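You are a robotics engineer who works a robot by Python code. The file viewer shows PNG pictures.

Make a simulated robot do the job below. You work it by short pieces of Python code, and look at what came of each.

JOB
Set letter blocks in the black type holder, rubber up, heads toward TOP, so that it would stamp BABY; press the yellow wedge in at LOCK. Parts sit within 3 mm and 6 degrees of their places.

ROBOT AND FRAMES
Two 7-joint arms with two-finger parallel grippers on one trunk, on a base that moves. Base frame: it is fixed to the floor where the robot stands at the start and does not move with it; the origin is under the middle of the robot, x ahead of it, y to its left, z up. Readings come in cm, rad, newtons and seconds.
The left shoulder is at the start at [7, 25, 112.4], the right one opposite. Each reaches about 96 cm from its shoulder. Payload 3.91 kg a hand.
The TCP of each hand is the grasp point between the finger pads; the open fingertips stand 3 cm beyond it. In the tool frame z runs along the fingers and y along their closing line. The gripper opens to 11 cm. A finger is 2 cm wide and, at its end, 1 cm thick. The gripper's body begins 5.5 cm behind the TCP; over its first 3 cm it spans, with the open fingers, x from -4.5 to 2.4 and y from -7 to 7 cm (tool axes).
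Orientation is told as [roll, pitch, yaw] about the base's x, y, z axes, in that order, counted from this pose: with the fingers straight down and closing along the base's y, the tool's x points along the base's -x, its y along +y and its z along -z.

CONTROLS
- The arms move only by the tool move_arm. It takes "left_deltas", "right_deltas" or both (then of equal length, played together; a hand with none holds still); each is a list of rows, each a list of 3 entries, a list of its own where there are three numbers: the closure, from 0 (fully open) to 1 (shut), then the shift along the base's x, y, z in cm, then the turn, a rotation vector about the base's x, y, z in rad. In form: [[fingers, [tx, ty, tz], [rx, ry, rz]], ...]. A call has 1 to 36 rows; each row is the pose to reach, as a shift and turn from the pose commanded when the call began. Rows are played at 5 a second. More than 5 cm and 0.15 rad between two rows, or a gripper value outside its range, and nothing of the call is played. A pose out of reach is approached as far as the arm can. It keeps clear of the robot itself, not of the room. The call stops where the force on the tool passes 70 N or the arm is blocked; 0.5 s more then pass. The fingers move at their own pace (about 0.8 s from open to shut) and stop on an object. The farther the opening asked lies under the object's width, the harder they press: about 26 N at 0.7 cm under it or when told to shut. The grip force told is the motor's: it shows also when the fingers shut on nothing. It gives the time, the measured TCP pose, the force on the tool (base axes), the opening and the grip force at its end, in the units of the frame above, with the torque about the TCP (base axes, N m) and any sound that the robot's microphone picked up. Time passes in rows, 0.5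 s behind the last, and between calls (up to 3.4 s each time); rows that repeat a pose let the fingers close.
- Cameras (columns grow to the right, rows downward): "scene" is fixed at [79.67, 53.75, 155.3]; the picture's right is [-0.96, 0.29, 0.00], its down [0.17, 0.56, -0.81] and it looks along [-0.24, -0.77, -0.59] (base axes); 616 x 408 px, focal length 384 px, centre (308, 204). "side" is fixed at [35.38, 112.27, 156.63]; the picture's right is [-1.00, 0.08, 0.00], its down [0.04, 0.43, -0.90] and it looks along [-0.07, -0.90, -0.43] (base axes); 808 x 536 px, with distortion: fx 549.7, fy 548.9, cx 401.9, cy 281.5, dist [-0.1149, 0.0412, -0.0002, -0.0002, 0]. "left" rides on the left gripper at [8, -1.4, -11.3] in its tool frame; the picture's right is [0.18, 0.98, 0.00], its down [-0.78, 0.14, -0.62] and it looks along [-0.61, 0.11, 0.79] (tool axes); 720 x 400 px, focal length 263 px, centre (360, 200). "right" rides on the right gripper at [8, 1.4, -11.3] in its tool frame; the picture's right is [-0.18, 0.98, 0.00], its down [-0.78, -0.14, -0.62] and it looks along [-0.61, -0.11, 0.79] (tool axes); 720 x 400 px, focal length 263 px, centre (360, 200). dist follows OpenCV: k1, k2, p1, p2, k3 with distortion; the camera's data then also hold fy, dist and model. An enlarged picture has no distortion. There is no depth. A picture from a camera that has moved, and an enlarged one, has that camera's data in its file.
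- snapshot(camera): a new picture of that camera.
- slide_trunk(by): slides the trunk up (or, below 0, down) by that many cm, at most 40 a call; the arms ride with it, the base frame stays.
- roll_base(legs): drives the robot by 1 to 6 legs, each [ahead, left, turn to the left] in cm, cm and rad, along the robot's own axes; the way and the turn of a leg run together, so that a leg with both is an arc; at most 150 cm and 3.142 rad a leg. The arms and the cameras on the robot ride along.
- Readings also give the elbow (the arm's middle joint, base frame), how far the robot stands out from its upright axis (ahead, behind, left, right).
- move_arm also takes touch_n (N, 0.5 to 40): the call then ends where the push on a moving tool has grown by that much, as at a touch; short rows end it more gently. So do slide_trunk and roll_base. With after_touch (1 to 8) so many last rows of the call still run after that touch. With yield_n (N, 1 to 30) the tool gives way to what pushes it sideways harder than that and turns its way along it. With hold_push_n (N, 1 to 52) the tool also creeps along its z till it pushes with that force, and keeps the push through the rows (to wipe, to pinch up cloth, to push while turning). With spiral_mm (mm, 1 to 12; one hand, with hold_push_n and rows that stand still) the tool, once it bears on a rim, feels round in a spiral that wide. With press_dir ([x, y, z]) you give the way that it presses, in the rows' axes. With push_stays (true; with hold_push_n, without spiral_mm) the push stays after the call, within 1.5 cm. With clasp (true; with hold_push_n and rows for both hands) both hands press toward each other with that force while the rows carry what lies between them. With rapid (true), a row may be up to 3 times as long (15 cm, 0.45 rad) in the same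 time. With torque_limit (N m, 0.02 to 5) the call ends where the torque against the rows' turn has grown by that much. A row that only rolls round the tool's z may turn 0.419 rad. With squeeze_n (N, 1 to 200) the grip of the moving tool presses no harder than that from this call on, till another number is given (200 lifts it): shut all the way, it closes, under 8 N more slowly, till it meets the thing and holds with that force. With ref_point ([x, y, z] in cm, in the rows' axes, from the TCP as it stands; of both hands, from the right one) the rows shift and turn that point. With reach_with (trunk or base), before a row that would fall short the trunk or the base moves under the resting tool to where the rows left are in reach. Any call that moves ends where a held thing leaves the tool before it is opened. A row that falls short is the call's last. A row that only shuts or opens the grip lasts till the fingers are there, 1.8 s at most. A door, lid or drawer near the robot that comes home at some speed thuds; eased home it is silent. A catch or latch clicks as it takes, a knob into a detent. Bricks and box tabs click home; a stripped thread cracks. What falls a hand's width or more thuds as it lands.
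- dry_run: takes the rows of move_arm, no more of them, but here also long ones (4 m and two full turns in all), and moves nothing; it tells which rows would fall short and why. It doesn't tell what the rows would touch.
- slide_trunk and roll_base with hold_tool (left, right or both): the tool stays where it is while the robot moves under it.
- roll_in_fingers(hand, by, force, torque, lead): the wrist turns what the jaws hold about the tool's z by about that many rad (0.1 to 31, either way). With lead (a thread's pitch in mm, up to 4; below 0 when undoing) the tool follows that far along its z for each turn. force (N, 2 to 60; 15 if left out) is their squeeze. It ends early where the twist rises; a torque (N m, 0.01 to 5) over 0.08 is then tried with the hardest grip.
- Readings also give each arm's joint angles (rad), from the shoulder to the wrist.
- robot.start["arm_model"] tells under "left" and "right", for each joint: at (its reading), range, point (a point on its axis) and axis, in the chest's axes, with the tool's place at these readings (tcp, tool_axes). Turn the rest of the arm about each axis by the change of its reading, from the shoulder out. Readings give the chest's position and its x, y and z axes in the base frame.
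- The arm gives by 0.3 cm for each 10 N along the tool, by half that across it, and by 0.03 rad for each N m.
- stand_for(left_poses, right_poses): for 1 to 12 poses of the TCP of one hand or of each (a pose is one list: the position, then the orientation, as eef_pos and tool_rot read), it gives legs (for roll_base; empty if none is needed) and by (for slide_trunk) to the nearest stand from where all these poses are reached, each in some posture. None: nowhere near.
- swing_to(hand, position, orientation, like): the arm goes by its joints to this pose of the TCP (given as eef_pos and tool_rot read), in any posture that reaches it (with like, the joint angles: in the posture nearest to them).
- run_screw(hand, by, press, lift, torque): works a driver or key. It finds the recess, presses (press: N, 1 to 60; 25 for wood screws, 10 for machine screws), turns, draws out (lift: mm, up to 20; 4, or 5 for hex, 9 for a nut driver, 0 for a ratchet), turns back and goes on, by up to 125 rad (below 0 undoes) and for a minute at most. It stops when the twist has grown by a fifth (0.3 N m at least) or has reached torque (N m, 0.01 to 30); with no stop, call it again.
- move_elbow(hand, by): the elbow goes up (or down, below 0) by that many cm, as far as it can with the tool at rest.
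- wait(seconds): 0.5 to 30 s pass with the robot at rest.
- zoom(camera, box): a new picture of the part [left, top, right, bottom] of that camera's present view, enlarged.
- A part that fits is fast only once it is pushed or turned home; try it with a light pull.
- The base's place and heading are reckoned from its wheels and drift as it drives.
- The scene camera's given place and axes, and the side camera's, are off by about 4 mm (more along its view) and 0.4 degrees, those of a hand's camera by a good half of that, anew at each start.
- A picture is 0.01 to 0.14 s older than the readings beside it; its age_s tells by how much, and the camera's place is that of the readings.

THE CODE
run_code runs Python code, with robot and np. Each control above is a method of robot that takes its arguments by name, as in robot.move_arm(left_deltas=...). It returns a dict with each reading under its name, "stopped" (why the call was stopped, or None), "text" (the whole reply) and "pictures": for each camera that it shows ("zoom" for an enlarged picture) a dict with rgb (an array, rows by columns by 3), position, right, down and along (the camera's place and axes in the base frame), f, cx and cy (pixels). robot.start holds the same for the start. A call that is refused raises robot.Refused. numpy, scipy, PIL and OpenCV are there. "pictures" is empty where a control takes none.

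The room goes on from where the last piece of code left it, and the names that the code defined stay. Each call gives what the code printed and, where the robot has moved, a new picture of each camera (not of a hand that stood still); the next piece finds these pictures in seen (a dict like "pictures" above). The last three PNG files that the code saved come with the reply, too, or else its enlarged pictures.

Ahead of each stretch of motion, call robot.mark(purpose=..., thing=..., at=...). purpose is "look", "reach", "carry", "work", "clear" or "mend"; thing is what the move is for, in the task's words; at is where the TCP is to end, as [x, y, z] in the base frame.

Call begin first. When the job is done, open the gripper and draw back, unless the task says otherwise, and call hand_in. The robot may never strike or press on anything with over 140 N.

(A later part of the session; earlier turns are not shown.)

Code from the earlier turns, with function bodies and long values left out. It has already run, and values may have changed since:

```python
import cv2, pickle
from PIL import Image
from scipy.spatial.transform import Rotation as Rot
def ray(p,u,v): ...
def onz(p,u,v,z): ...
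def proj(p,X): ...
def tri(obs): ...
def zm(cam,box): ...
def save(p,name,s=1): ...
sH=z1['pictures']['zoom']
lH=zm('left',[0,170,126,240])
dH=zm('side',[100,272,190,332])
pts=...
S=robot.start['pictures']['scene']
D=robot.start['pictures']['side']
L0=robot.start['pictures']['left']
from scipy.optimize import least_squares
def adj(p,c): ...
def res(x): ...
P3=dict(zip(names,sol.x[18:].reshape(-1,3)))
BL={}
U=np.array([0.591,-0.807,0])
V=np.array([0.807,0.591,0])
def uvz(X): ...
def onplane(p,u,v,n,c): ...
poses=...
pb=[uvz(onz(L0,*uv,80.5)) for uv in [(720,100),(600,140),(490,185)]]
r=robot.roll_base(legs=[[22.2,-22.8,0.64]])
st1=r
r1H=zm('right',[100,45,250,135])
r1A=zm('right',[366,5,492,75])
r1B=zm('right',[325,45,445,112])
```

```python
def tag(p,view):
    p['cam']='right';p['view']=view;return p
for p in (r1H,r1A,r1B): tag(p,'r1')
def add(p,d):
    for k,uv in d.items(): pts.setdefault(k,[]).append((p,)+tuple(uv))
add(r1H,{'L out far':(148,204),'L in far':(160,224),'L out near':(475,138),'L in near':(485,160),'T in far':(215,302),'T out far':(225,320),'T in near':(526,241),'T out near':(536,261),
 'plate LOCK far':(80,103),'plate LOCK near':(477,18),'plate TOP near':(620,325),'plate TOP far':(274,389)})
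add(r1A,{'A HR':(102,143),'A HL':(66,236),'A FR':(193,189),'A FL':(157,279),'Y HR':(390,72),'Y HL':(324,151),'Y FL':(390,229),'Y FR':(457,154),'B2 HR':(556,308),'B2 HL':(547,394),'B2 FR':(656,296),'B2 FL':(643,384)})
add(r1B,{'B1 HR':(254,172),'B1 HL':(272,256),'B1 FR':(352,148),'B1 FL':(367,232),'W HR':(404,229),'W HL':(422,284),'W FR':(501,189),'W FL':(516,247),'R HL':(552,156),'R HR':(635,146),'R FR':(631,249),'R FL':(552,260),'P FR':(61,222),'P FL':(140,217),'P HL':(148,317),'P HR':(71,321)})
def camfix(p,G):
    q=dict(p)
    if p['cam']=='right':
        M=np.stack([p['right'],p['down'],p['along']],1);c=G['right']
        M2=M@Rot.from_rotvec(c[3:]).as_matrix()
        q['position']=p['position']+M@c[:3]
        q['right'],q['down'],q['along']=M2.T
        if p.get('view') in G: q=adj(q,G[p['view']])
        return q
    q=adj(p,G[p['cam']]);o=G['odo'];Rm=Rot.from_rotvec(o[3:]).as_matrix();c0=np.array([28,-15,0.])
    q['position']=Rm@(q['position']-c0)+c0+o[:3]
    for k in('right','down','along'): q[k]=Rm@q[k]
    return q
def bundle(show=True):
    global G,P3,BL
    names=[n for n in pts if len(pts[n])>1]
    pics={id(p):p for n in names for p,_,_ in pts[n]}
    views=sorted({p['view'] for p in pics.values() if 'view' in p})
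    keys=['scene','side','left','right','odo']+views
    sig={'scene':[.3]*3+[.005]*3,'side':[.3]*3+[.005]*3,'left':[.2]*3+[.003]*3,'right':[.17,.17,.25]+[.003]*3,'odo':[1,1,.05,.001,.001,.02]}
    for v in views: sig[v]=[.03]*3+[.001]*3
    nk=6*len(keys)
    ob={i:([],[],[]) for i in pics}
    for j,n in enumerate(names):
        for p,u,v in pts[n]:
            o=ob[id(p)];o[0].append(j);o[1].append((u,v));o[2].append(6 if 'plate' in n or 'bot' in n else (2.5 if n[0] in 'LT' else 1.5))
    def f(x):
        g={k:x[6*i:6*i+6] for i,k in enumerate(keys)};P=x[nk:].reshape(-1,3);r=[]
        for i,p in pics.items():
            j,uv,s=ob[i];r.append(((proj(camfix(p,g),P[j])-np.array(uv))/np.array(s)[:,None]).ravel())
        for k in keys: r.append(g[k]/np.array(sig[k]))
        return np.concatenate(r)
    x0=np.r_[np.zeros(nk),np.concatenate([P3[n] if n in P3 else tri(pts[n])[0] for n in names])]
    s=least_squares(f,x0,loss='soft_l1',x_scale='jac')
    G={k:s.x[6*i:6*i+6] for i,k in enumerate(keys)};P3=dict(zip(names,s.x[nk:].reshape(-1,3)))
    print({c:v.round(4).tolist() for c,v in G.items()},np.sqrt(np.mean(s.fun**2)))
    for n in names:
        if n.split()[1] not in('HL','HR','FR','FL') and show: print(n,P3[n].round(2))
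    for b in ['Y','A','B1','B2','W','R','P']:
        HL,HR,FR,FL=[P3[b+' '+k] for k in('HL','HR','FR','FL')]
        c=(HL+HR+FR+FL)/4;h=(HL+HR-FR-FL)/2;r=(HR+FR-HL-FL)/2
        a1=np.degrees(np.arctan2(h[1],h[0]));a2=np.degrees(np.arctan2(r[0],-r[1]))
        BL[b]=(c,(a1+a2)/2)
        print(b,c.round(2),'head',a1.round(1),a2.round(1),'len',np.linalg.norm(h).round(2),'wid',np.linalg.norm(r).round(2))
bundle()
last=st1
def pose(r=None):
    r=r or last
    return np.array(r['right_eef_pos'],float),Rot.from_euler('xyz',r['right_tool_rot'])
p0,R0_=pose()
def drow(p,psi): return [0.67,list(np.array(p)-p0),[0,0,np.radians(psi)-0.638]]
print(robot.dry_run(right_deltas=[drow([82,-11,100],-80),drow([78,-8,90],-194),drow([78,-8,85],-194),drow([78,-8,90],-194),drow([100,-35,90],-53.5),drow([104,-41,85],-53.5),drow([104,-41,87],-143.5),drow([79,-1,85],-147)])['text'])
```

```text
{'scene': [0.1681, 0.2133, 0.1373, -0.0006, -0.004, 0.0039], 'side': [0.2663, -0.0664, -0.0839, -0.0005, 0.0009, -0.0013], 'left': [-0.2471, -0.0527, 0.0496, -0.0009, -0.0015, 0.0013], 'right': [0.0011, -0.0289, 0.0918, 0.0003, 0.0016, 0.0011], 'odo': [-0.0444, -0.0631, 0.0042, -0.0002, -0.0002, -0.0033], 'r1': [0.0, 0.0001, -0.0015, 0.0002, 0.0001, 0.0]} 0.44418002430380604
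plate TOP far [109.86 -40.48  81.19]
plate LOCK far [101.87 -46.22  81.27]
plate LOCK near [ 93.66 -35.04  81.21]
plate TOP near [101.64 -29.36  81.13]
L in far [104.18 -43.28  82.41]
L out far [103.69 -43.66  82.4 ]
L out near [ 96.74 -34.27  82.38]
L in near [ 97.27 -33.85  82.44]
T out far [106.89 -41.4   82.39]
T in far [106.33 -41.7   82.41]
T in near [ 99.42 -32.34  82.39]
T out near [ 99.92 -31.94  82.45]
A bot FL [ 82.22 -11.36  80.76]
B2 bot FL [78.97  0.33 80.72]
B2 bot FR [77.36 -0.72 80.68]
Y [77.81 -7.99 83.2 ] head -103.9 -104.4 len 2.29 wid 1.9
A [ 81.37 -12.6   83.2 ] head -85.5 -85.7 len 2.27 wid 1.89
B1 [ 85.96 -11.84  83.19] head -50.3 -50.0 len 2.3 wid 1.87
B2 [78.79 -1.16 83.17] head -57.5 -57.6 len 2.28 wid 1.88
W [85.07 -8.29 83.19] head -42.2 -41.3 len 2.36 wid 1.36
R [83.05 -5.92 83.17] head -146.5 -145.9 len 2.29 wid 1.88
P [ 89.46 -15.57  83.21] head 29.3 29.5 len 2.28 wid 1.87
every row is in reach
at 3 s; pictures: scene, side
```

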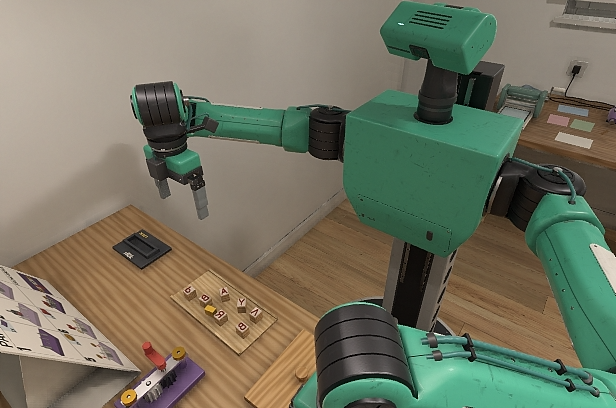

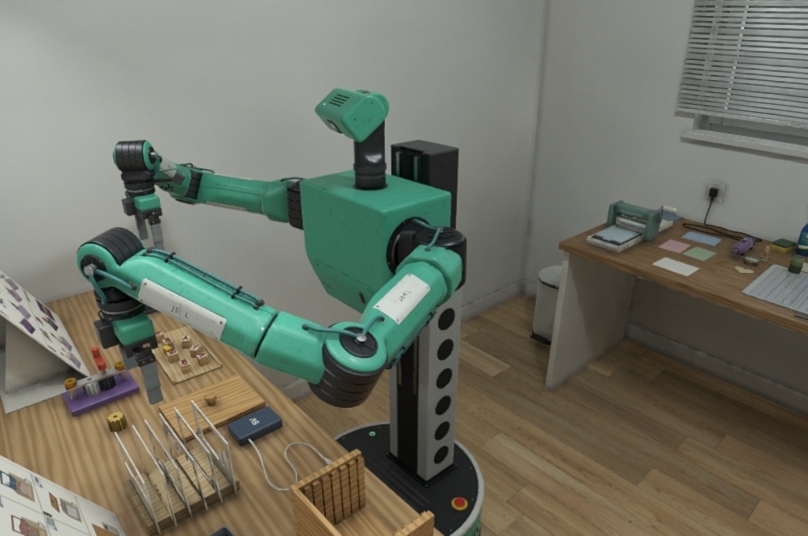

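```python
from scipy.interpolate import BSpline
def cl(w): return float(np.clip(1-w/11.0,0,1))
def wrap(a): return (a+180)%360-180
psi_now=36.55
def rows_for(way,w0,w1=None,step=3.5,rstep=0.14,nmin=3,Rend=None,wspan=(0.1,0.7)):
    """way: control points [x,y,z,psi]; smooth B-spline from the present pose"""
    p0,R0=pose();e=R0.as_euler('xyz')
    ps=psi_now+wrap(np.degrees(e[2])-psi_now)
    C=np.array([list(p0)+[ps]]+[list(w) for w in way],float)
    k=min(2,len(C)-1);t=np.r_[[0]*k,np.linspace(0,1,len(C)-k+1),[1]*k]
    Q=BSpline(t,C,k)(np.linspace(0,1,600));d=np.diff(Q,axis=0)
    s=np.r_[0,np.cumsum(np.maximum(np.linalg.norm(d[:,:3],axis=1)/step,np.abs(np.radians(d[:,3]))/rstep)+1e-9)]
    n=nmin
    while True:
        v=np.minimum(1,np.minimum(np.arange(n)+1,n-np.arange(n))/3.0)
        if v.sum()>=s[-1]: break
        n+=1
    fr=np.cumsum(v)/v.sum();rows=[]
    tilt0=(R0*Rot.from_euler('z',ps,degrees=True).inv()).as_rotvec()
    tilt1=np.zeros(3) if Rend is None else Rend
    for f in fr:
        q=np.array([np.interp(f*s[-1],s,Q[:,i]) for i in range(4)])
        Rq=Rot.from_rotvec(tilt0*(1-f)+tilt1*f)*Rot.from_euler('z',q[3],degrees=True)
        w=w0 if w1 is None else np.interp(f,wspan,[w0,w1])
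        rows.append([cl(w),(q[:3]-p0).round(4).tolist(),(Rq*R0.inv()).as_rotvec().round(5).tolist()])
    return rows
def brief(r):
    print('t',r['time'],'pos',r['right_eef_pos'],'rot',np.degrees(r['right_tool_rot']).round(2),'F',r['right_force'],'M',r['right_moment'],'w',r['right_width'],'grip',r['right_finger_force'],'stop',r['stopped'],'elbow u',round(float(np.array(r['right_elbow'])@U),1))
    for l in r['text'].split('\n'):
        if not l.startswith(('time','left_','right_','trunk','robot x','stands','chest')): print('  >',l)
def play(rows,**kw):
    global last,psi_now
    last=robot.move_arm(right_deltas=rows,**kw);brief(last)
    return last
def go(way,w0,w1=None,kw={},**a):
    global psi_now
    rows=rows_for(way,w0,w1,**a);print(len(rows),'rows')
    r=play(rows,**kw);psi_now=way[-1][3];return r
def dirs(a):
    a=np.radians(a);return np.array([np.cos(a),np.sin(a),0]),np.array([np.sin(a),-np.cos(a),0])
c,a=BL['Y'];h,rt=dirs(a);g=c+0.15*rt
way=[[g[0],g[1],98,a-90+60],[g[0],g[1],89.5,a-90]]
rows=rows_for(way,11,3.8);print(len(rows),robot.dry_run(right_deltas=rows)['text'])
robot.mark(purpose='reach',thing='letter block Y',at=[g[0],g[1],85.3])
go(way,11,3.8)
r2A=tag(zm('right',[270,60,486,180]),'r2');r2B=tag(zm('right',[250,0,466,120]),'r2')
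```

```text
31 right hand would fall short: row 24, 25, 26, 27, 28, 29, 30, 31 (row 24: joint 7 at its end (1 is at the shoulder); short by 0.3 cm and 2.042 rad; another posture of the arm reaches the last pose; with reach_with the robot looks for a place from which the rows are in reach)
31 rows
t 9.8 pos [77.48, -7.99, 89.71] rot [ 1.1000e-01 -2.9000e-01  1.6593e+02] F [0.0, 0.7, 0.0] M [-0.01, 0.02, 0.01] w 3.94 grip 0.0 stop None elbow u 86.3
  > right joints allow a turn about the tool's z of: [0.873, -5.061]
at 10 s; pictures: scene, right, side, 028_zoom.png, 029_zoom.png
```

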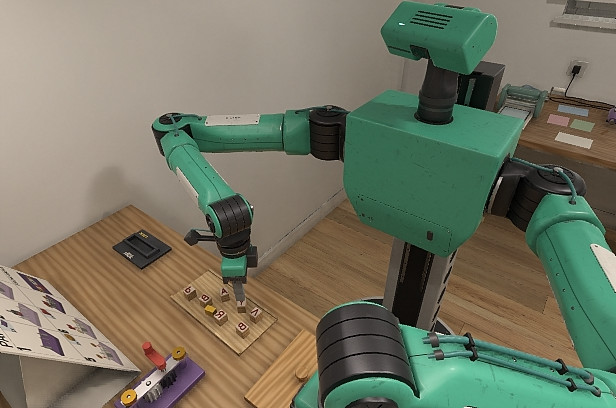

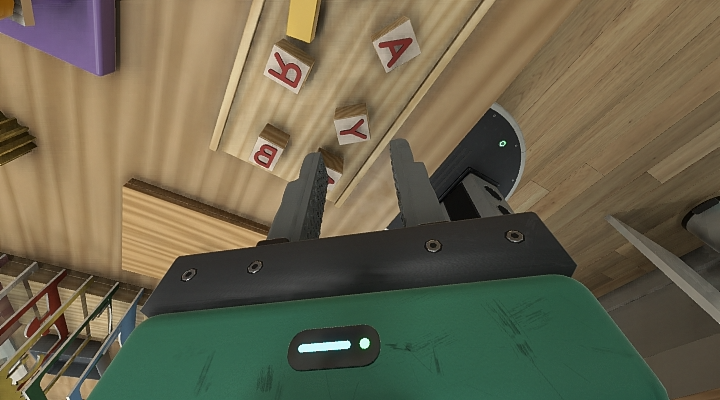

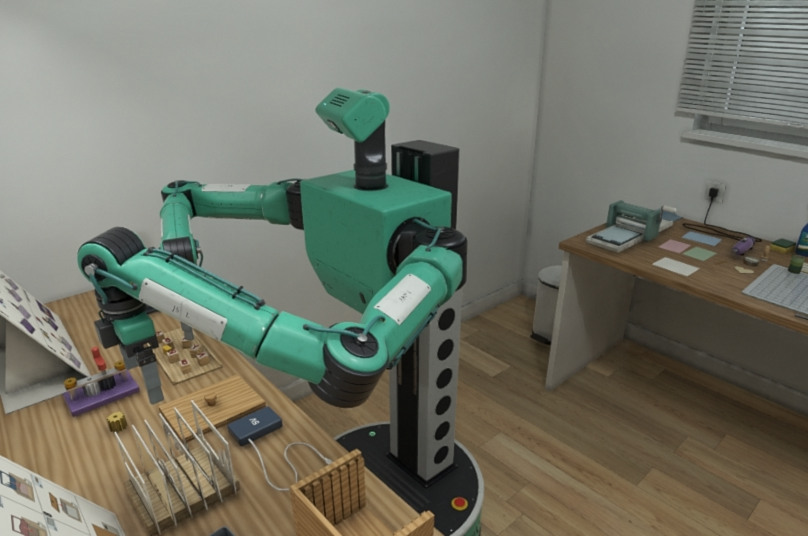

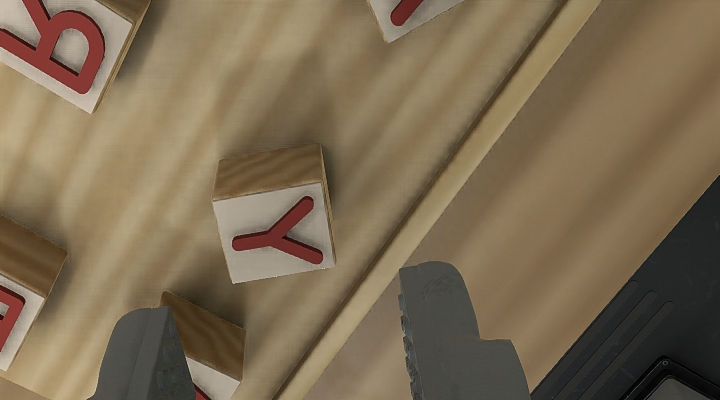

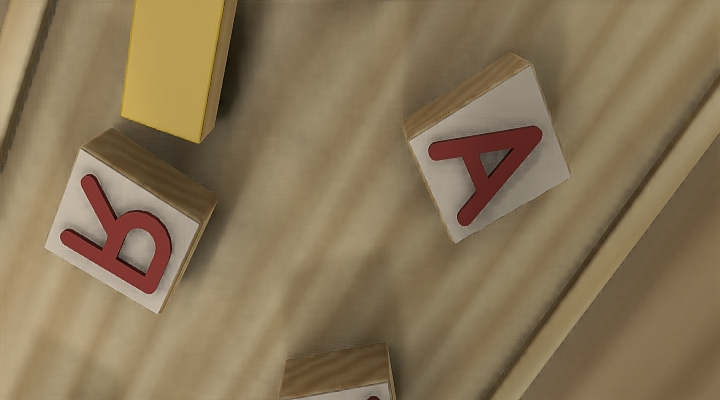

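```python
add(r2A,{'Y HL':(322,183),'Y HR':(334,266),'Y FL':(213,202),'Y FR':(233,283)})
add(r2B,{'A HL':(529,67),'A HR':(569,176),'A FR':(455,243),'A FL':(409,141),'R HL':(200,224),'R HR':(159,313),'R FR':(45,248),'R FL':(81,149),'W FL':(122,117),'W FR':(200,143)})
print(last['pictures'].keys())
for p in (last['pictures'].get('right'),seen['right'],r2A):
    if p: print({a:b for a,b in p.items() if a!='rgb'})
sn=robot.snapshot(camera='right');print(sn['text'])
bundle()
r2F=tag(zm('right',[270,120,450,220]),'r2')
s2=zm('scene',[210,275,270,315]);s2['cam']='scene'
r2C=tag(zm('right',[220,110,346,180]),'r2')
```

```text
dict_keys([])
{'position': array([ 84.91, -11.35, 101.03]), 'right': array([-0.4135, -0.9106,  0.0043]), 'down': array([-0.7141,  0.3272,  0.6188]), 'along': array([-0.5648,  0.2528, -0.7855]), 'f': 263.4, 'cx': 360.0, 'cy': 200.0, 'age_s': 0.025}
{'position': array([ 84.91, -11.35, 101.03]), 'right': array([-0.4135, -0.9106,  0.0043]), 'down': array([-0.7141,  0.3272,  0.6188]), 'along': array([-0.5648,  0.2528, -0.7855]), 'f': 878.0, 'cx': 300.0, 'cy': 466.7, 'age_s': 0.025, 'cam': 'right', 'view': 'r2'}
taken
{'scene': [0.1726, 0.2637, 0.1905, -0.0003, -0.0047, 0.0045], 'side': [0.2024, 0.0339, -0.0586, 0.0001, 0.0007, -0.001], 'left': [-0.2092, -0.1068, -0.0098, -0.0005, -0.0012, 0.0009], 'right': [0.0839, 0.039, 0.1624, 0.0003, 0.0023, 0.0013], 'odo': [-0.0881, 0.2253, 0.0023, -0.0001, -0.0002, -0.0025], 'r1': [0.0012, 0.0012, -0.0069, 0.0002, 0.0001, -0.0], 'r2': [-0.0011, -0.0014, 0.0061, -0.0, 0.0, 0.0]} 0.4411218502500943
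plate TOP far [110.09 -40.46  80.9 ]
plate LOCK far [102.07 -46.25  80.96]
plate LOCK near [ 93.8  -35.    80.93]
plate TOP near [101.81 -29.28  80.86]
L in far [104.39 -43.3   82.12]
L out far [103.89 -43.68  82.11]
L out near [ 96.9  -34.22  82.11]
L in near [ 97.43 -33.8   82.17]
T out far [107.1  -41.39  82.1 ]
T in far [106.54 -41.7   82.13]
T in near [ 99.58 -32.28  82.12]
T out near [100.09 -31.87  82.18]
A bot FL [ 82.28 -11.19  80.53]
B2 bot FL [79.01  0.55 80.51]
B2 bot FR [77.39 -0.5  80.47]
Y [77.85 -7.8  82.99] head -103.9 -104.5 len 2.3 wid 1.9
A [ 81.43 -12.43  82.98] head -85.4 -85.5 len 2.28 wid 1.9
B1 [ 86.03 -11.67  82.96] head -50.3 -50.0 len 2.31 wid 1.88
B2 [78.83 -0.94 82.97] head -57.4 -57.6 len 2.29 wid 1.89
W [85.13 -8.11 82.98] head -42.0 -41.1 len 2.36 wid 1.36
R [83.11 -5.72 82.96] head -146.2 -145.9 len 2.3 wid 1.9
P [ 89.56 -15.41  82.98] head 29.4 29.6 len 2.29 wid 1.88
at 10 s; pictures: 032_zoom.png, 033_zoom.png, 034_zoom.png
```

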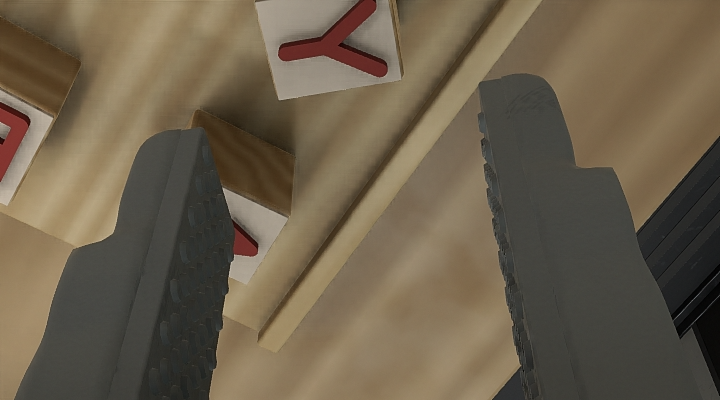

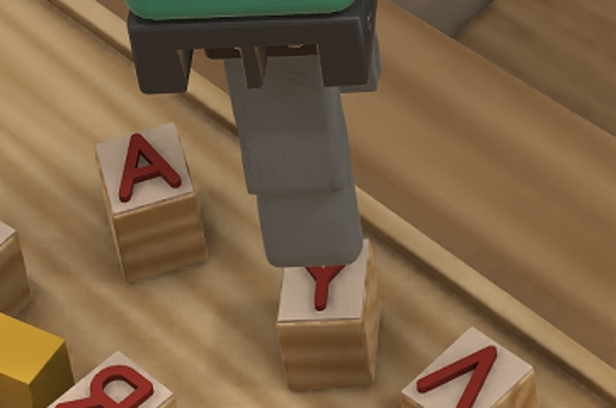

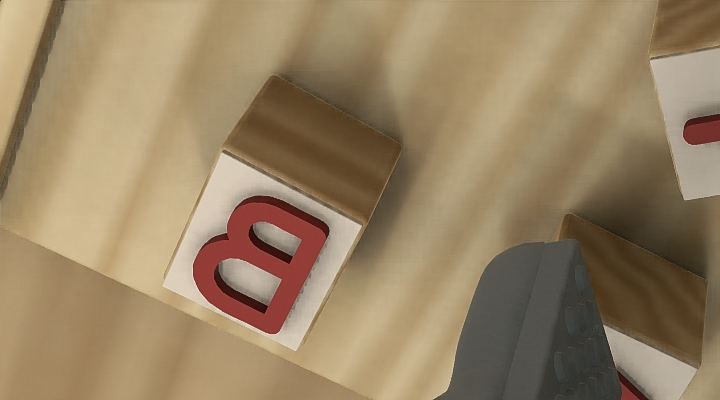

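```python
add(r2C,{'B2 HL':(223,152),'B2 HR':(361,225),'B2 FR':(297,351),'B2 FL':(164,286)})
bundle(False)
T0=np.diag([-1.,1,-1])
def tool2w(X,r=None):
    p,R=pose(r);return p+np.array(X,float)@(R.as_matrix()@T0).T
def w2tool(X,r=None):
    p,R=pose(r);return (np.array(X,float)-p)@(R.as_matrix()@T0)
def draw(p,polys,name,s=1.5):
    im=cv2.resize(p['rgb'],None,fx=s,fy=s,interpolation=cv2.INTER_CUBIC);q=camfix(p,G)
    for X,col in polys:
        uv=proj(q,X)*s
        cv2.polylines(im,[(uv*16).astype(np.int32)],True,col,1,cv2.LINE_AA,4)
    Image.fromarray(im).save(name)
def fingers(r=None):
    r=r or last;w=r['right_width']/2;o=[]
    for s in(1,-1):
        o.append((tool2w([[1,s*w,3],[-1,s*w,3],[-1,s*(w+1),3],[1,s*(w+1),3]],r),(0,255,0)))
        o.append((tool2w([[1,s*w,3],[1,s*w,0],[-1,s*w,0],[-1,s*w,3]],r),(0,255,255)))
    return o
draw(r2F,fingers(),'a.png');draw(s2,fingers(),'b.png')
```

```text
{'scene': [0.1694, 0.2584, 0.1842, -0.0002, -0.0046, 0.0046], 'side': [0.2097, 0.019, -0.0551, 0.0002, 0.0009, -0.001], 'left': [-0.2111, -0.0965, -0.01, -0.0004, -0.0011, 0.0009], 'right': [0.0732, 0.0445, 0.1756, 0.0006, 0.0026, 0.0015], 'odo': [-0.0807, 0.2197, 0.0022, -0.0001, -0.0002, -0.0027], 'r1': [0.0013, 0.0011, -0.0061, 0.0002, 0.0001, -0.0001], 'r2': [-0.0013, -0.0013, 0.0053, -0.0001, -0.0, 0.0001]} 0.4413960996496277
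Y [77.85 -7.79 82.99] head -103.9 -104.5 len 2.3 wid 1.9
A [ 81.43 -12.43  82.98] head -85.4 -85.5 len 2.28 wid 1.9
B1 [ 86.03 -11.66  82.96] head -50.3 -50.0 len 2.31 wid 1.88
B2 [78.82 -0.94 82.98] head -57.4 -57.7 len 2.29 wid 1.89
W [85.13 -8.1  82.98] head -42.0 -41.1 len 2.36 wid 1.36
R [83.1  -5.72 82.96] head -146.2 -145.9 len 2.3 wid 1.89
P [ 89.55 -15.41  82.98] head 29.4 29.6 len 2.28 wid 1.88
at 10 s; pictures: a.png, b.png
```

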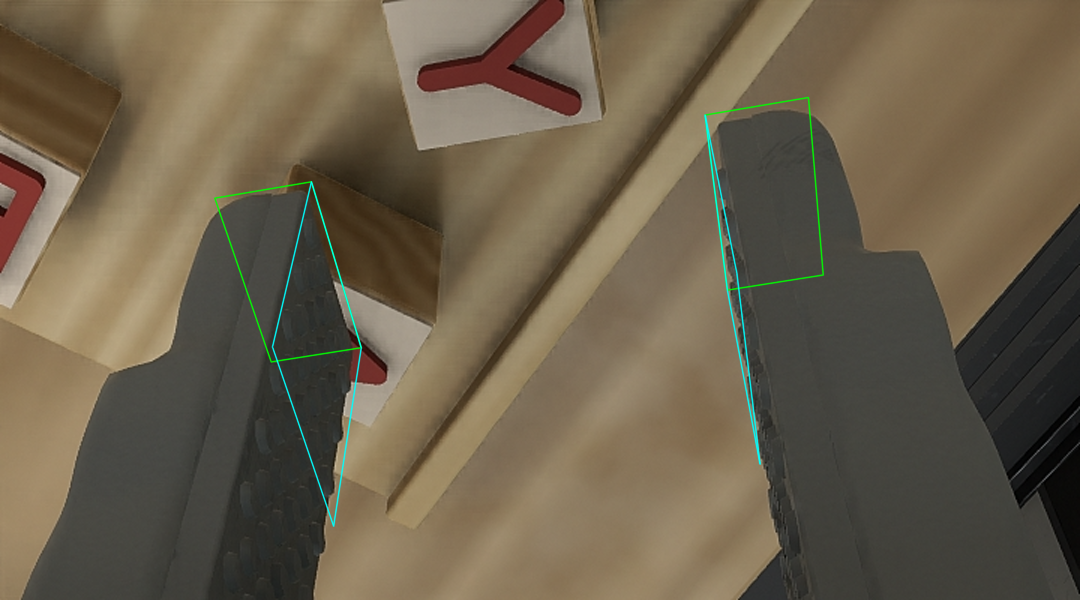

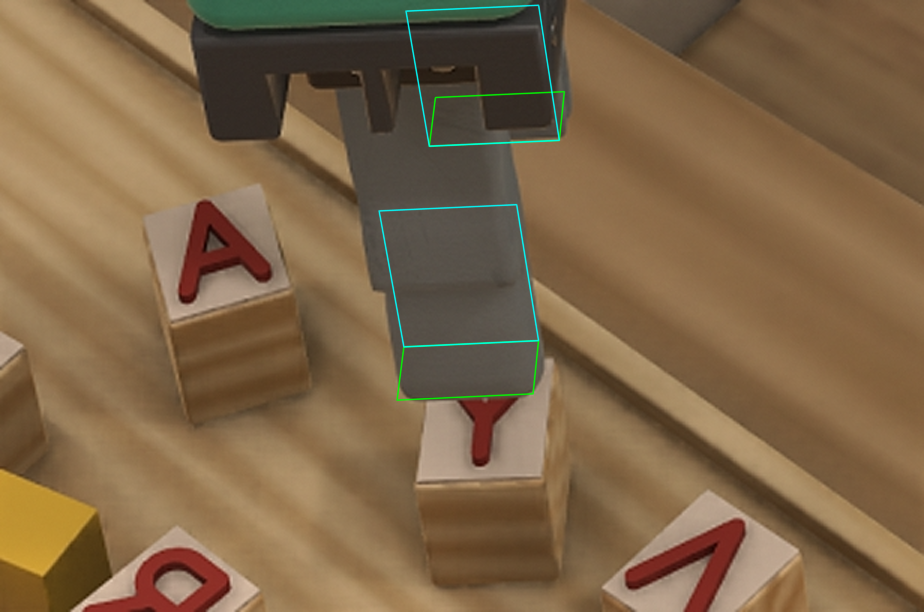

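```python
F=lambda p:camfix(p,G)
print('floor',tri([(F(r1H),257,283),(F(lH),228,322)]),tri([(F(sH),248,144),(F(dH),370,218)]))
c,a=BL['Y'];h,rt=dirs(a);g=c+0.15*rt
go([[g[0],g[1],85.05,a-90]],3.8,step=1.8)
print(w2tool(c))
r3=tag(zm('right',[280,110,442,200]),'r3')
def blockpoly(c,a,w=1.9,l=2.3):
    h,rt=dirs(a);return np.array([c+h*l/2-rt*w/2,c+h*l/2+rt*w/2,c-h*l/2+rt*w/2,c-h*l/2-rt*w/2])
draw(r3,fingers()+[(blockpoly(c,a),(255,255,0))],'a.png')
```

```text
floor (array([105.90090229, -40.98326247,  81.0148529 ]), [0.03, 0.03]) (array([103.93808114, -42.57401371,  80.93076561]), [0.02, 0.02])
5 rows
t 11.2 pos [77.72, -7.79, 85.02] rot [ -0.17   0.17 165.87] F [-1.1, 0.5, -0.3] M [0.02, 0.02, 0.04] w 3.94 grip 0.1 stop None elbow u 86.3
  > right joints allow a turn about the tool's z of: [0.873, -5.061]
[ 0.11771982 -0.02247705  2.0319076 ]
at 11 s; pictures: scene, right, side, a.png
```

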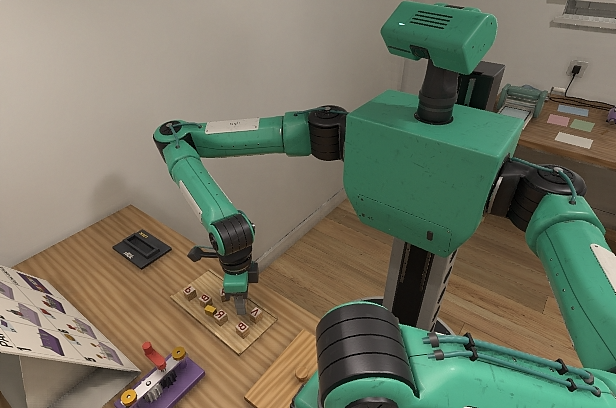

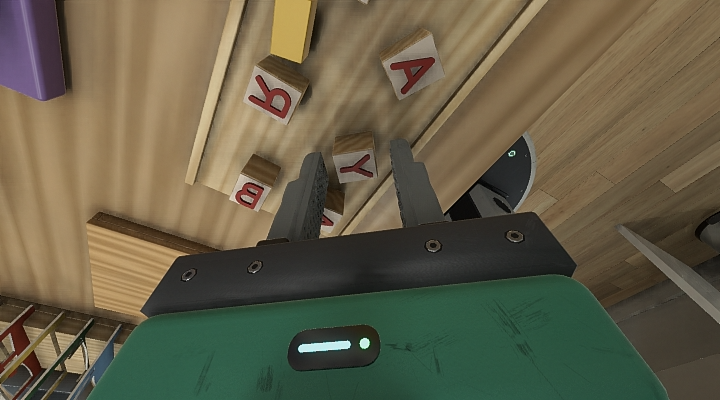

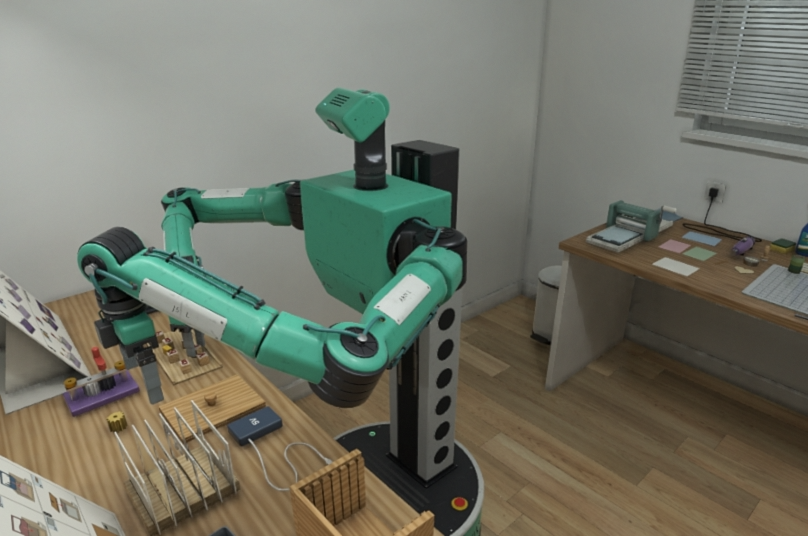

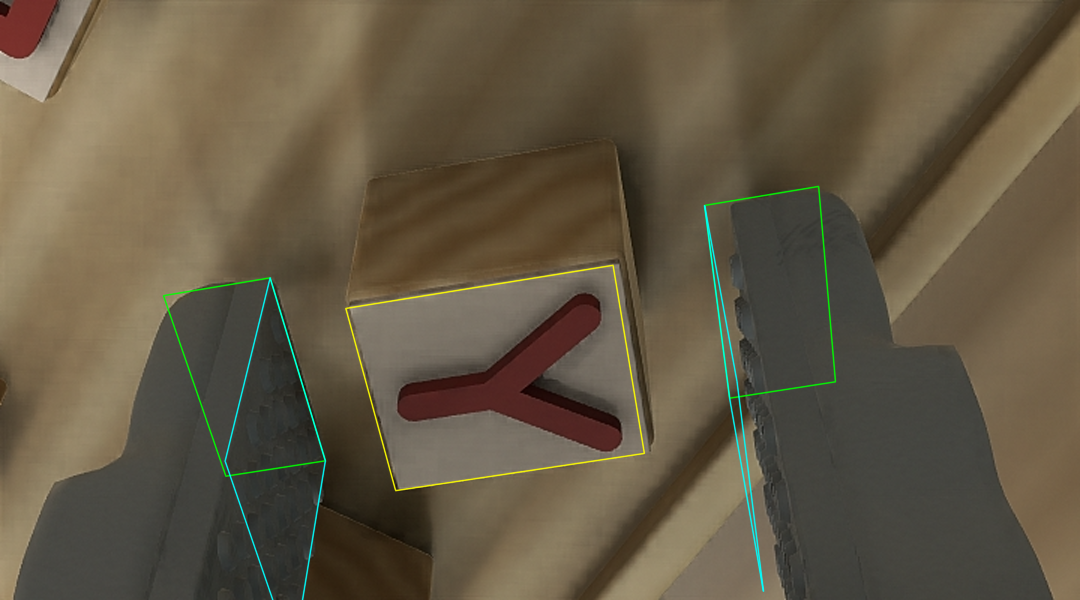

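```python
log=[(robot.start,robot.start['pictures']['right']),(st1,r1A),(last,r3)]
play([[1.0,[0,0,0],[0,0,0]]],squeeze_n=18)
assert 2.0<last['right_width']<2.6
r3g=tag(zm('right',[280,110,442,200]),'r3g');st3g=last;log.append((last,r3g))
HC=np.array([101.99,-37.78,82.12]);HA=36.4;hv,hu=dirs(HA)
t=HC+hu*(-3.5);p,_=pose()
robot.mark(purpose='carry',thing='letter block Y',at=[t[0],t[1],85.5])
go([[p[0],p[1],88.5,psi_now],[p[0],p[1],92,psi_now+4],[t[0],t[1],92,HA-90],[t[0],t[1],88.3,HA-90]],0)
r4=tag(zm('right',[250,100,466,220]),'r4');r4b=tag(zm('right',[280,110,442,200]),'r4');log.append((last,r4))
s4=zm('scene',[105,215,180,275]);s4['cam']='scene'
```

```text
t 12.8 pos [77.57, -7.78, 85.17] rot [-1.1000e-01  0.0000e+00  1.6593e+02] F [0.0, 0.1, 0.1] M [0.0, -0.01, 0.01] w 2.32 grip 15.5 stop None elbow u 86.3
  > right joints allow a turn about the tool's z of: [0.873, -5.061]
21 rows
t 18.1 pos [99.92, -34.82, 88.34] rot [  0.     0.17 -53.8 ] F [-0.1, 0.2, 0.3] M [-0.01, -0.01, 0.01] w 2.32 grip 15.6 stop None elbow u 93.2
  > right joints allow a turn about the tool's z of: [4.363, -1.571]
at 18 s; pictures: scene, right, side, 041_zoom.png, 042_zoom.png, 043_zoom.png
```

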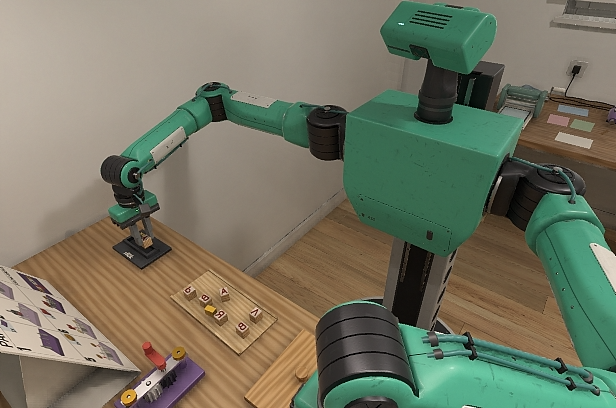

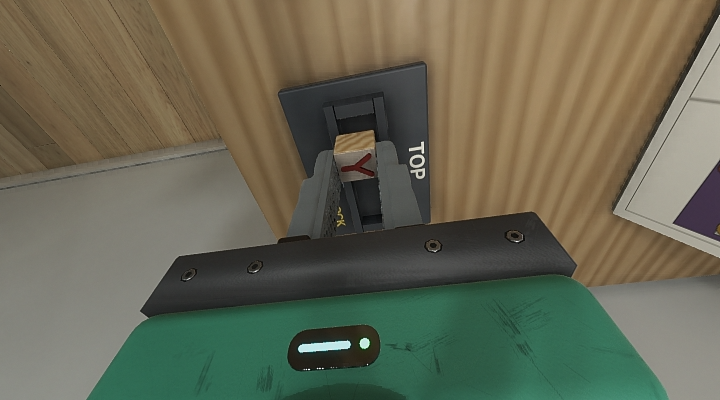

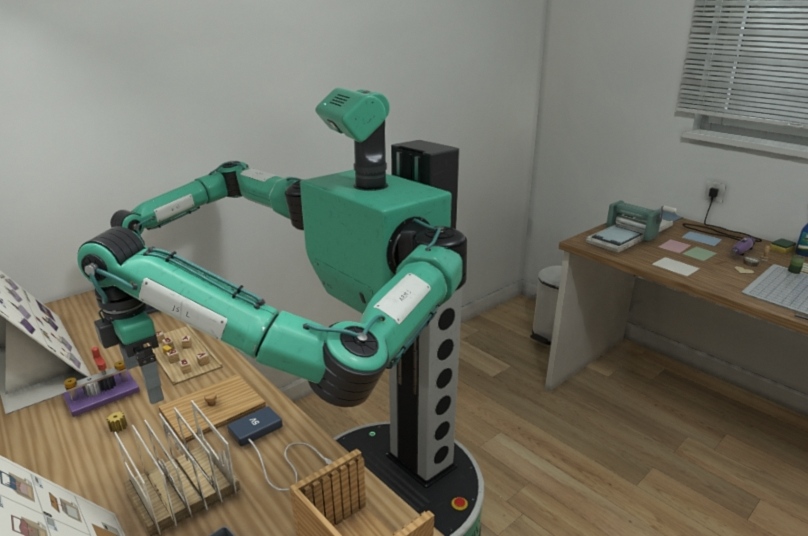

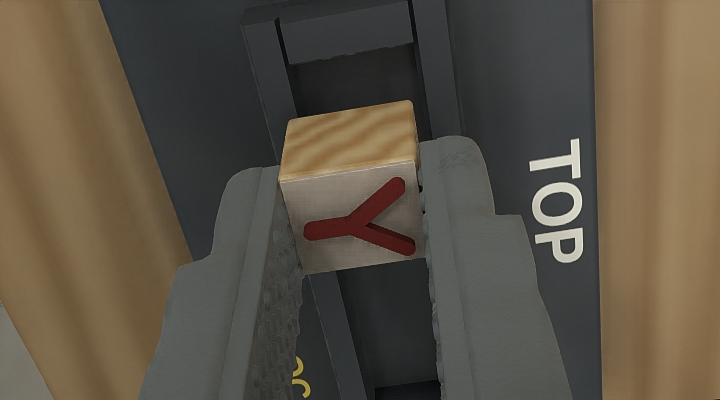

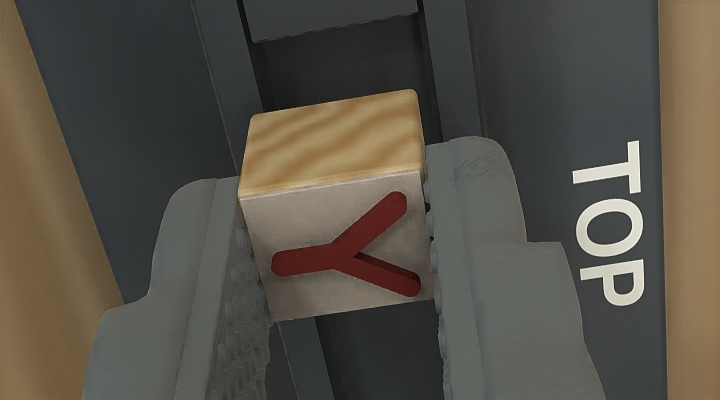

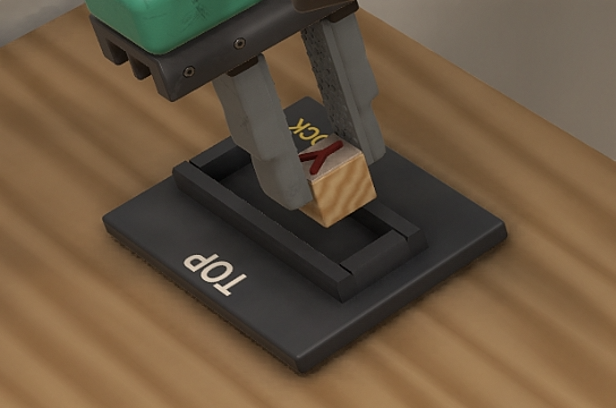

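```python
def bright(p,name,s=1.5,lo=10,hi=110):
    im=np.clip((p['rgb'].astype(float)-lo)/(hi-lo),0,1)*255
    save(im.astype(np.uint8),name,s)
r4n=tag(zm('right',[305,85,413,145]),'r4');r4f=tag(zm('right',[320,178,428,238]),'r4')
bright(r4n,'a.png');bright(r4f,'b.png');bright(r1H,'c.png')
for r,p in log:
    M=np.stack([p['right'],p['down'],p['along']],0);_,R=pose(r)
    print(w2tool(p['position'],r).round(2),(M@R.as_matrix()@T0).round(4).tolist())
```

```text
[  7.97   1.28 -11.31] [[-0.1755, 0.9845, -0.0028], [-0.7753, -0.14, -0.6158], [-0.6067, -0.1059, 0.7879]]
[  8.13   1.38 -11.48] [[-0.1781, 0.984, 0.0007], [-0.7743, -0.1398, -0.6171], [-0.6072, -0.1104, 0.7868]]
[  8.04   1.59 -11.41] [[-0.1777, 0.9841, -0.0005], [-0.7766, -0.1404, -0.614], [-0.6043, -0.1087, 0.7892]]
[  8.17   1.56 -11.24] [[-0.1781, 0.984, -0.0011], [-0.7758, -0.1411, -0.6151], [-0.6055, -0.1086, 0.7884]]
[  7.81   1.44 -11.3 ] [[-0.1785, 0.9839, 0.0002], [-0.7762, -0.1408, -0.6144], [-0.6046, -0.1099, 0.789]]
at 18 s; pictures: a.png, b.png, c.png
```

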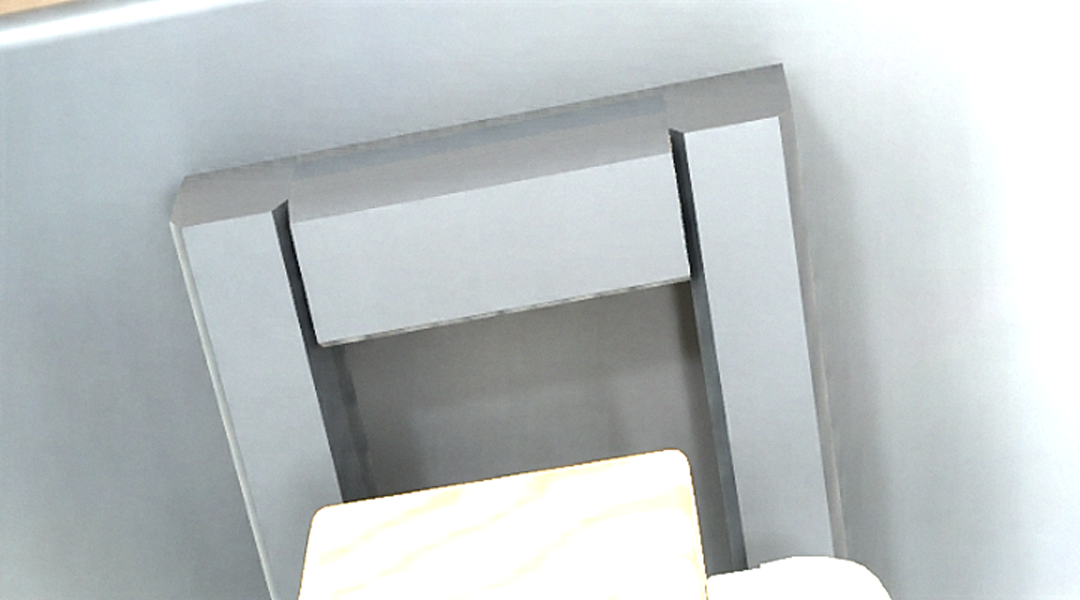

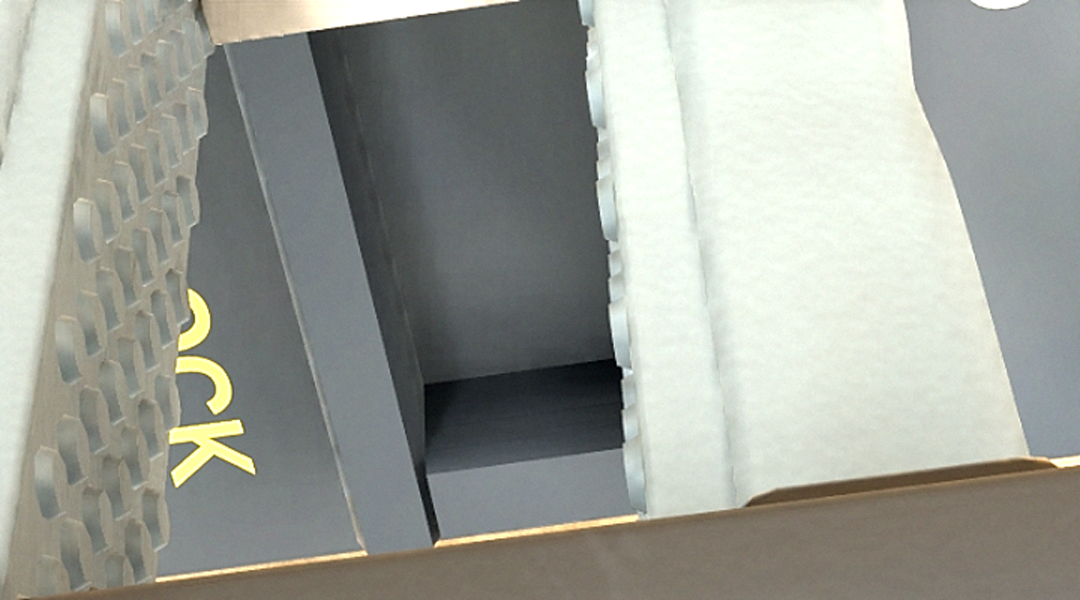

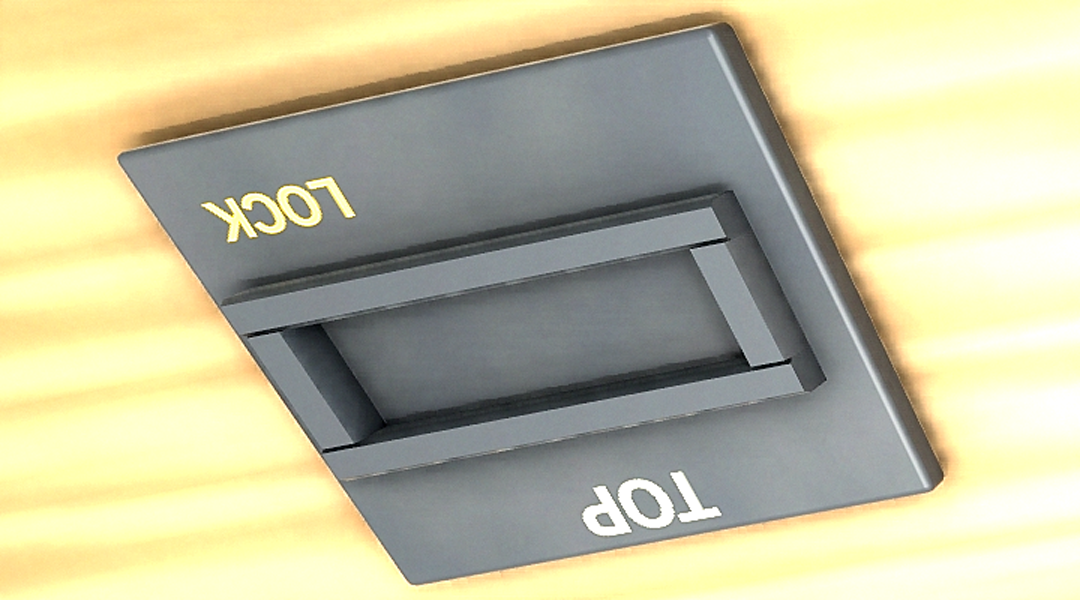

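```python
def sc(d,s=1.5): return {k:(v[0]/s,v[1]/s) for k,v in d.items()}
add(r4n,sc({'L out near':(181,227),'L in near':(272,211),'T in near':(684,133),'T out near':(778,117),'E near L':(318,344),'E near T':(690,275)}))
add(r4f,sc({'F far L':(425,384),'E far L':(427,473)}))
add(r1H,sc({'E near L':(690,249),'E near T':(752,367),'E far L':(279,332),'E far T':(355,444),'F far T':(386,425)}))
add(sH,{'F far L':(248,144),'E near T':(321,242),'E near L':(371,213),'E far T':(193,155),'E far L':(243,127)});add(dH,{'F far L':(370,218)});add(lH,{'F far T':(228,322),'E near L':(280,196),'E near T':(363,250)})
bundle(False)
Mt=Rot.from_matrix(np.array([[-0.1776,0.9841,0],[-0.7757,-0.1400,-0.6153],[-0.6055,-0.1093,0.7883]])).as_matrix()
CO=np.array([8.0,1.44,-11.33])
def campose(p=None):
    p=p or robot.snapshot(camera='right')['pictures']['right']
    M=np.stack([p['right'],p['down'],p['along']],1);Rt=Rot.from_matrix(M@Mt).as_matrix()
    return p['position']-Rt@CO,Rot.from_matrix(Rt@T0)
def pose(r=None):
    r=r or last
    if '_pose' not in r:
        assert r is last; r['_pose']=campose()
    return r['_pose']
for r,p in log: r['_pose']=campose(p);print(r['_pose'][0].round(2),r['_pose'][1].as_euler('xyz',degrees=True).round(2))
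k8=[f'{a} {b} {c}' for a in 'LT' for b in('in','out') for c in('near','far')]
HC=np.mean([P3[k] for k in k8],0);d=np.sum([P3[k]*(1 if 'far' in k else -1) for k in k8],0);HA=np.degrees(np.arctan2(d[1],d[0]))+90;hv,hu=dirs(HA)
def H(X): X=np.array(X)-HC*[1,1,0]; return np.stack([X@hu,X@hv,X[...,2]],-1).round(3)
def Hw(u,v,z): return HC*[1,1,0]+u*hu+v*hv+[0,0,z]
print(HC,HA)
for k in P3:
    if k[0] in 'LTEFp': print(k,H(P3[k]))
def held(p,uv,w=1.9,l=2.3,z0=2.05,bot=None,hh=2.48):
    """pose of a held top face in the tool frame from corners HL,HR,FR,FL"""
    q=F(p);X0=np.array([[w/2,l/2,0],[-w/2,l/2,0],[-w/2,-l/2,0],[w/2,-l/2,0]])
    def f(x):
        X=tool2w(Rot.from_rotvec(x[3:]).apply(X0)+x[:3])
        return np.r_[(proj(q,X)-np.array(uv)).ravel()/1.5,(x[2]-z0)/0.05,x[3:5]/0.02]
    s=least_squares(f,[0,0,z0,0,0,0]);print('in tool',s.x[:3].round(3),np.degrees(s.x[3:]).round(2),s.fun.round(1))
    return s.x
xY=held(r4b,[(421,170),(433,299),(273,322),(241,198)])
print('top',H(tool2w(xY[:3])),'bottom',H(tool2w(xY[:3]+[0,0,2.48])),'tcp',H(pose()[0]))
save(np.vstack([r3g['rgb'],r4b['rgb']]),'a.png')
```

```text
{'scene': [0.1902, 0.2691, 0.166, -0.0005, -0.0043, 0.0044], 'side': [0.2143, 0.041, -0.0594, -0.0, 0.001, -0.001], 'left': [-0.2295, -0.1233, 0.0035, -0.0002, -0.0011, 0.0012], 'right': [0.0119, 0.0417, 0.1826, -0.0001, 0.006, -0.0011], 'odo': [-0.0475, 0.0525, 0.0026, -0.0001, -0.0002, 0.0012], 'r1': [0.0017, 0.0111, -0.0053, 0.0004, -0.0, 0.0002], 'r2': [0.0057, -0.0039, 0.01, -0.0001, -0.0001, 0.0001], 'r4': [-0.0075, -0.0068, -0.0053, -0.0, 0.0002, 0.0]} 0.44694171757554874
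Y [77.85 -7.78 82.99] head -103.7 -104.2 len 2.3 wid 1.9
A [ 81.45 -12.4   82.98] head -85.2 -85.2 len 2.28 wid 1.9
B1 [ 86.04 -11.61  82.97] head -50.1 -49.7 len 2.31 wid 1.88
B2 [78.8  -0.92 82.98] head -57.1 -57.5 len 2.29 wid 1.89
W [85.13 -8.06 82.98] head -41.8 -40.9 len 2.36 wid 1.36
R [83.09 -5.68 82.96] head -146.0 -145.7 len 2.3 wid 1.89
P [ 89.58 -15.34  82.98] head 29.6 29.8 len 2.28 wid 1.88
[ 46.75 -34.38 111.24] [0.1  0.05 0.06]
[ 86.01 -14.52 111.39] [-0.    0.16 36.52]
[77.74 -7.96 85.09] [-1.3000e-01  2.6000e-01  1.6587e+02]
[77.7  -7.95 85.08] [-5.000e-02  0.000e+00  1.659e+02]
[100.02 -34.97  88.3 ] [  0.     0.23 -53.86]
[102.07454203 -37.61459218  82.15520372] 36.61402421754393
plate TOP far [ 6.953  4.921 80.93 ]
plate LOCK far [ 6.837 -4.955 81.001]
plate LOCK near [-7.078 -4.946 80.953]
plate TOP near [-6.926  4.891 80.873]
L in far [ 5.852 -1.34  82.146]
L out far [ 5.861 -1.966 82.136]
L out near [-5.868 -1.98  82.125]
L in near [-5.881 -1.343 82.186]
T out far [ 5.934  1.966 82.126]
T in far [ 5.849  1.34  82.15 ]
T in near [-5.872  1.354 82.164]
T out near [-5.875  1.97  82.208]
E near L [-4.968 -1.264 82.207]
E near T [-4.995  1.265 82.268]
F far L [ 4.909 -1.251 81.029]
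E far L [ 4.977 -1.263 82.151]
E far T [ 4.932  1.269 82.183]
F far T [ 4.939  1.263 81.015]
in tool [ 0.115 -0.074  2.086] [ 0.66 -0.59  1.15] [-0.4  0.9  2.9 -0.4 -2.  -0.3 -0.4 -0.1  0.7  0.6 -0.5]
top [-3.472 -0.148 86.212] bottom [-3.482 -0.148 83.732] tcp [-3.3470e+00 -7.4000e-02  8.8298e+01]
at 18 s; pictures: a.png
```

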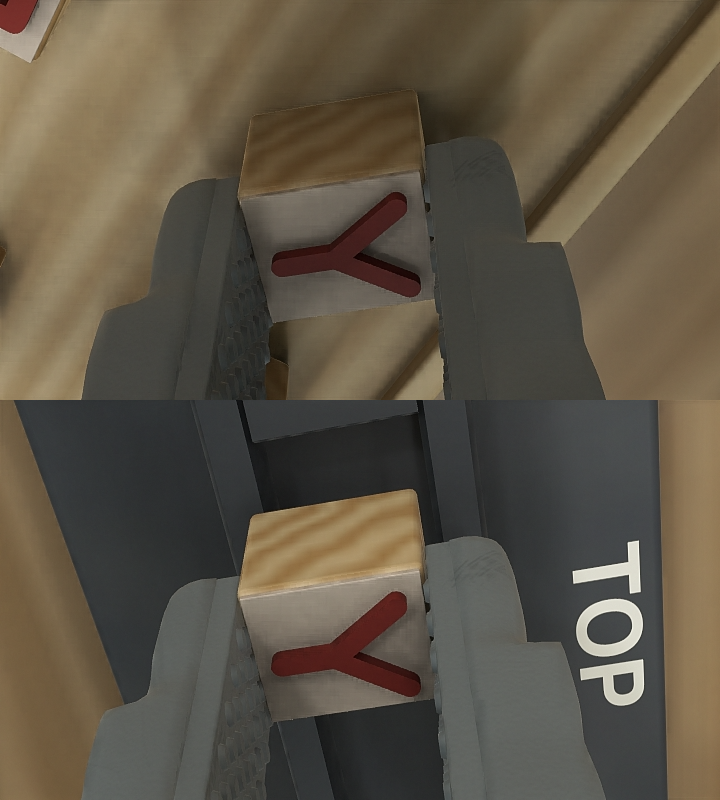

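```python
def ang(p,a,b,z):
    A=H(onz(F(p),*a,z));B=H(onz(F(p),*b,z));print(A,B,'ang',np.degrees(np.arctan2(-(B-A)[0],(B-A)[1])).round(2),'mid',((A+B)/2).round(3))
ang(r4b,(241,198),(421,170),86.21);ang(r4b,(254,114),(414,89),83.76);ang(r4n,(291/1.5,222/1.5),(671/1.5,152/1.5),82.16);ang(r4n,(186/1.5,177/1.5),(782/1.5,64/1.5),81.0)
off=np.array([0.115,-0.07,2.09+2.48])
def tcp_for(off,u,v,zb,psi):
    Rt=Rot.from_euler('z',psi,degrees=True).as_matrix()@T0
    return list(Hw(u,v,zb)-Rt@off)+[psi]
def where(off):
    print('bottom',H(tool2w(off)),'top',H(tool2w(off-[0,0,2.48])),'rot',pose()[1].as_euler('xyz',degrees=True).round(2))
PS=HA-90
go([tcp_for(off,-3.8,0,83.0,PS),tcp_for(off,-3.8,0,82.35,PS)],0,step=0.8)
where(off)
r5=tag(zm('right',[280,100,442,190]),'r5')
def rect(u0,u1,v0,v1,z): return np.array([Hw(u0,v0,z),Hw(u1,v0,z),Hw(u1,v1,z),Hw(u0,v1,z)])
HM=[(rect(-5.87,5.87,1.345,1.97,82.16),(0,255,0)),(rect(-5.87,5.87,-1.345,-1.97,82.16),(0,255,0)),(rect(-4.97,4.97,-1.26,1.26,82.16),(255,0,255))]
draw(r5,HM,'a.png')
```

```text
[-4.446 -1.266 86.21 ] [-4.414  1.039 86.21 ] ang -0.8 mid [-4.43  -0.114 86.21 ]
[-4.486 -1.251 83.76 ] [-4.439  1.06  83.76 ] ang -1.17 mid [-4.462 -0.095 83.76 ]
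[-5.778 -1.254 82.16 ] [-5.768  1.263 82.16 ] ang -0.23 mid [-5.773e+00  4.000e-03  8.216e+01]
[-5.853 -2.071 81.   ] [-5.846  2.08  81.   ] ang -0.1 mid [-5.85e+00  4.00e-03  8.10e+01]
4 rows
t 19.3 pos [99.89, -34.46, 86.81] rot [  0.06  -0.06 -53.34] F [-0.8, 0.6, -0.1] M [0.01, 0.01, 0.01] w 2.32 grip 15.8 stop None elbow u 93.3
  > right joints allow a turn about the tool's z of: [4.363, -1.571]
bottom [-3.8700e+00 -2.4000e-02  8.2232e+01] top [-3.8720e+00 -3.1000e-02  8.4712e+01] rot [ 1.600e-01 -5.000e-02 -5.338e+01]
at 19 s; pictures: scene, right, side, a.png
```

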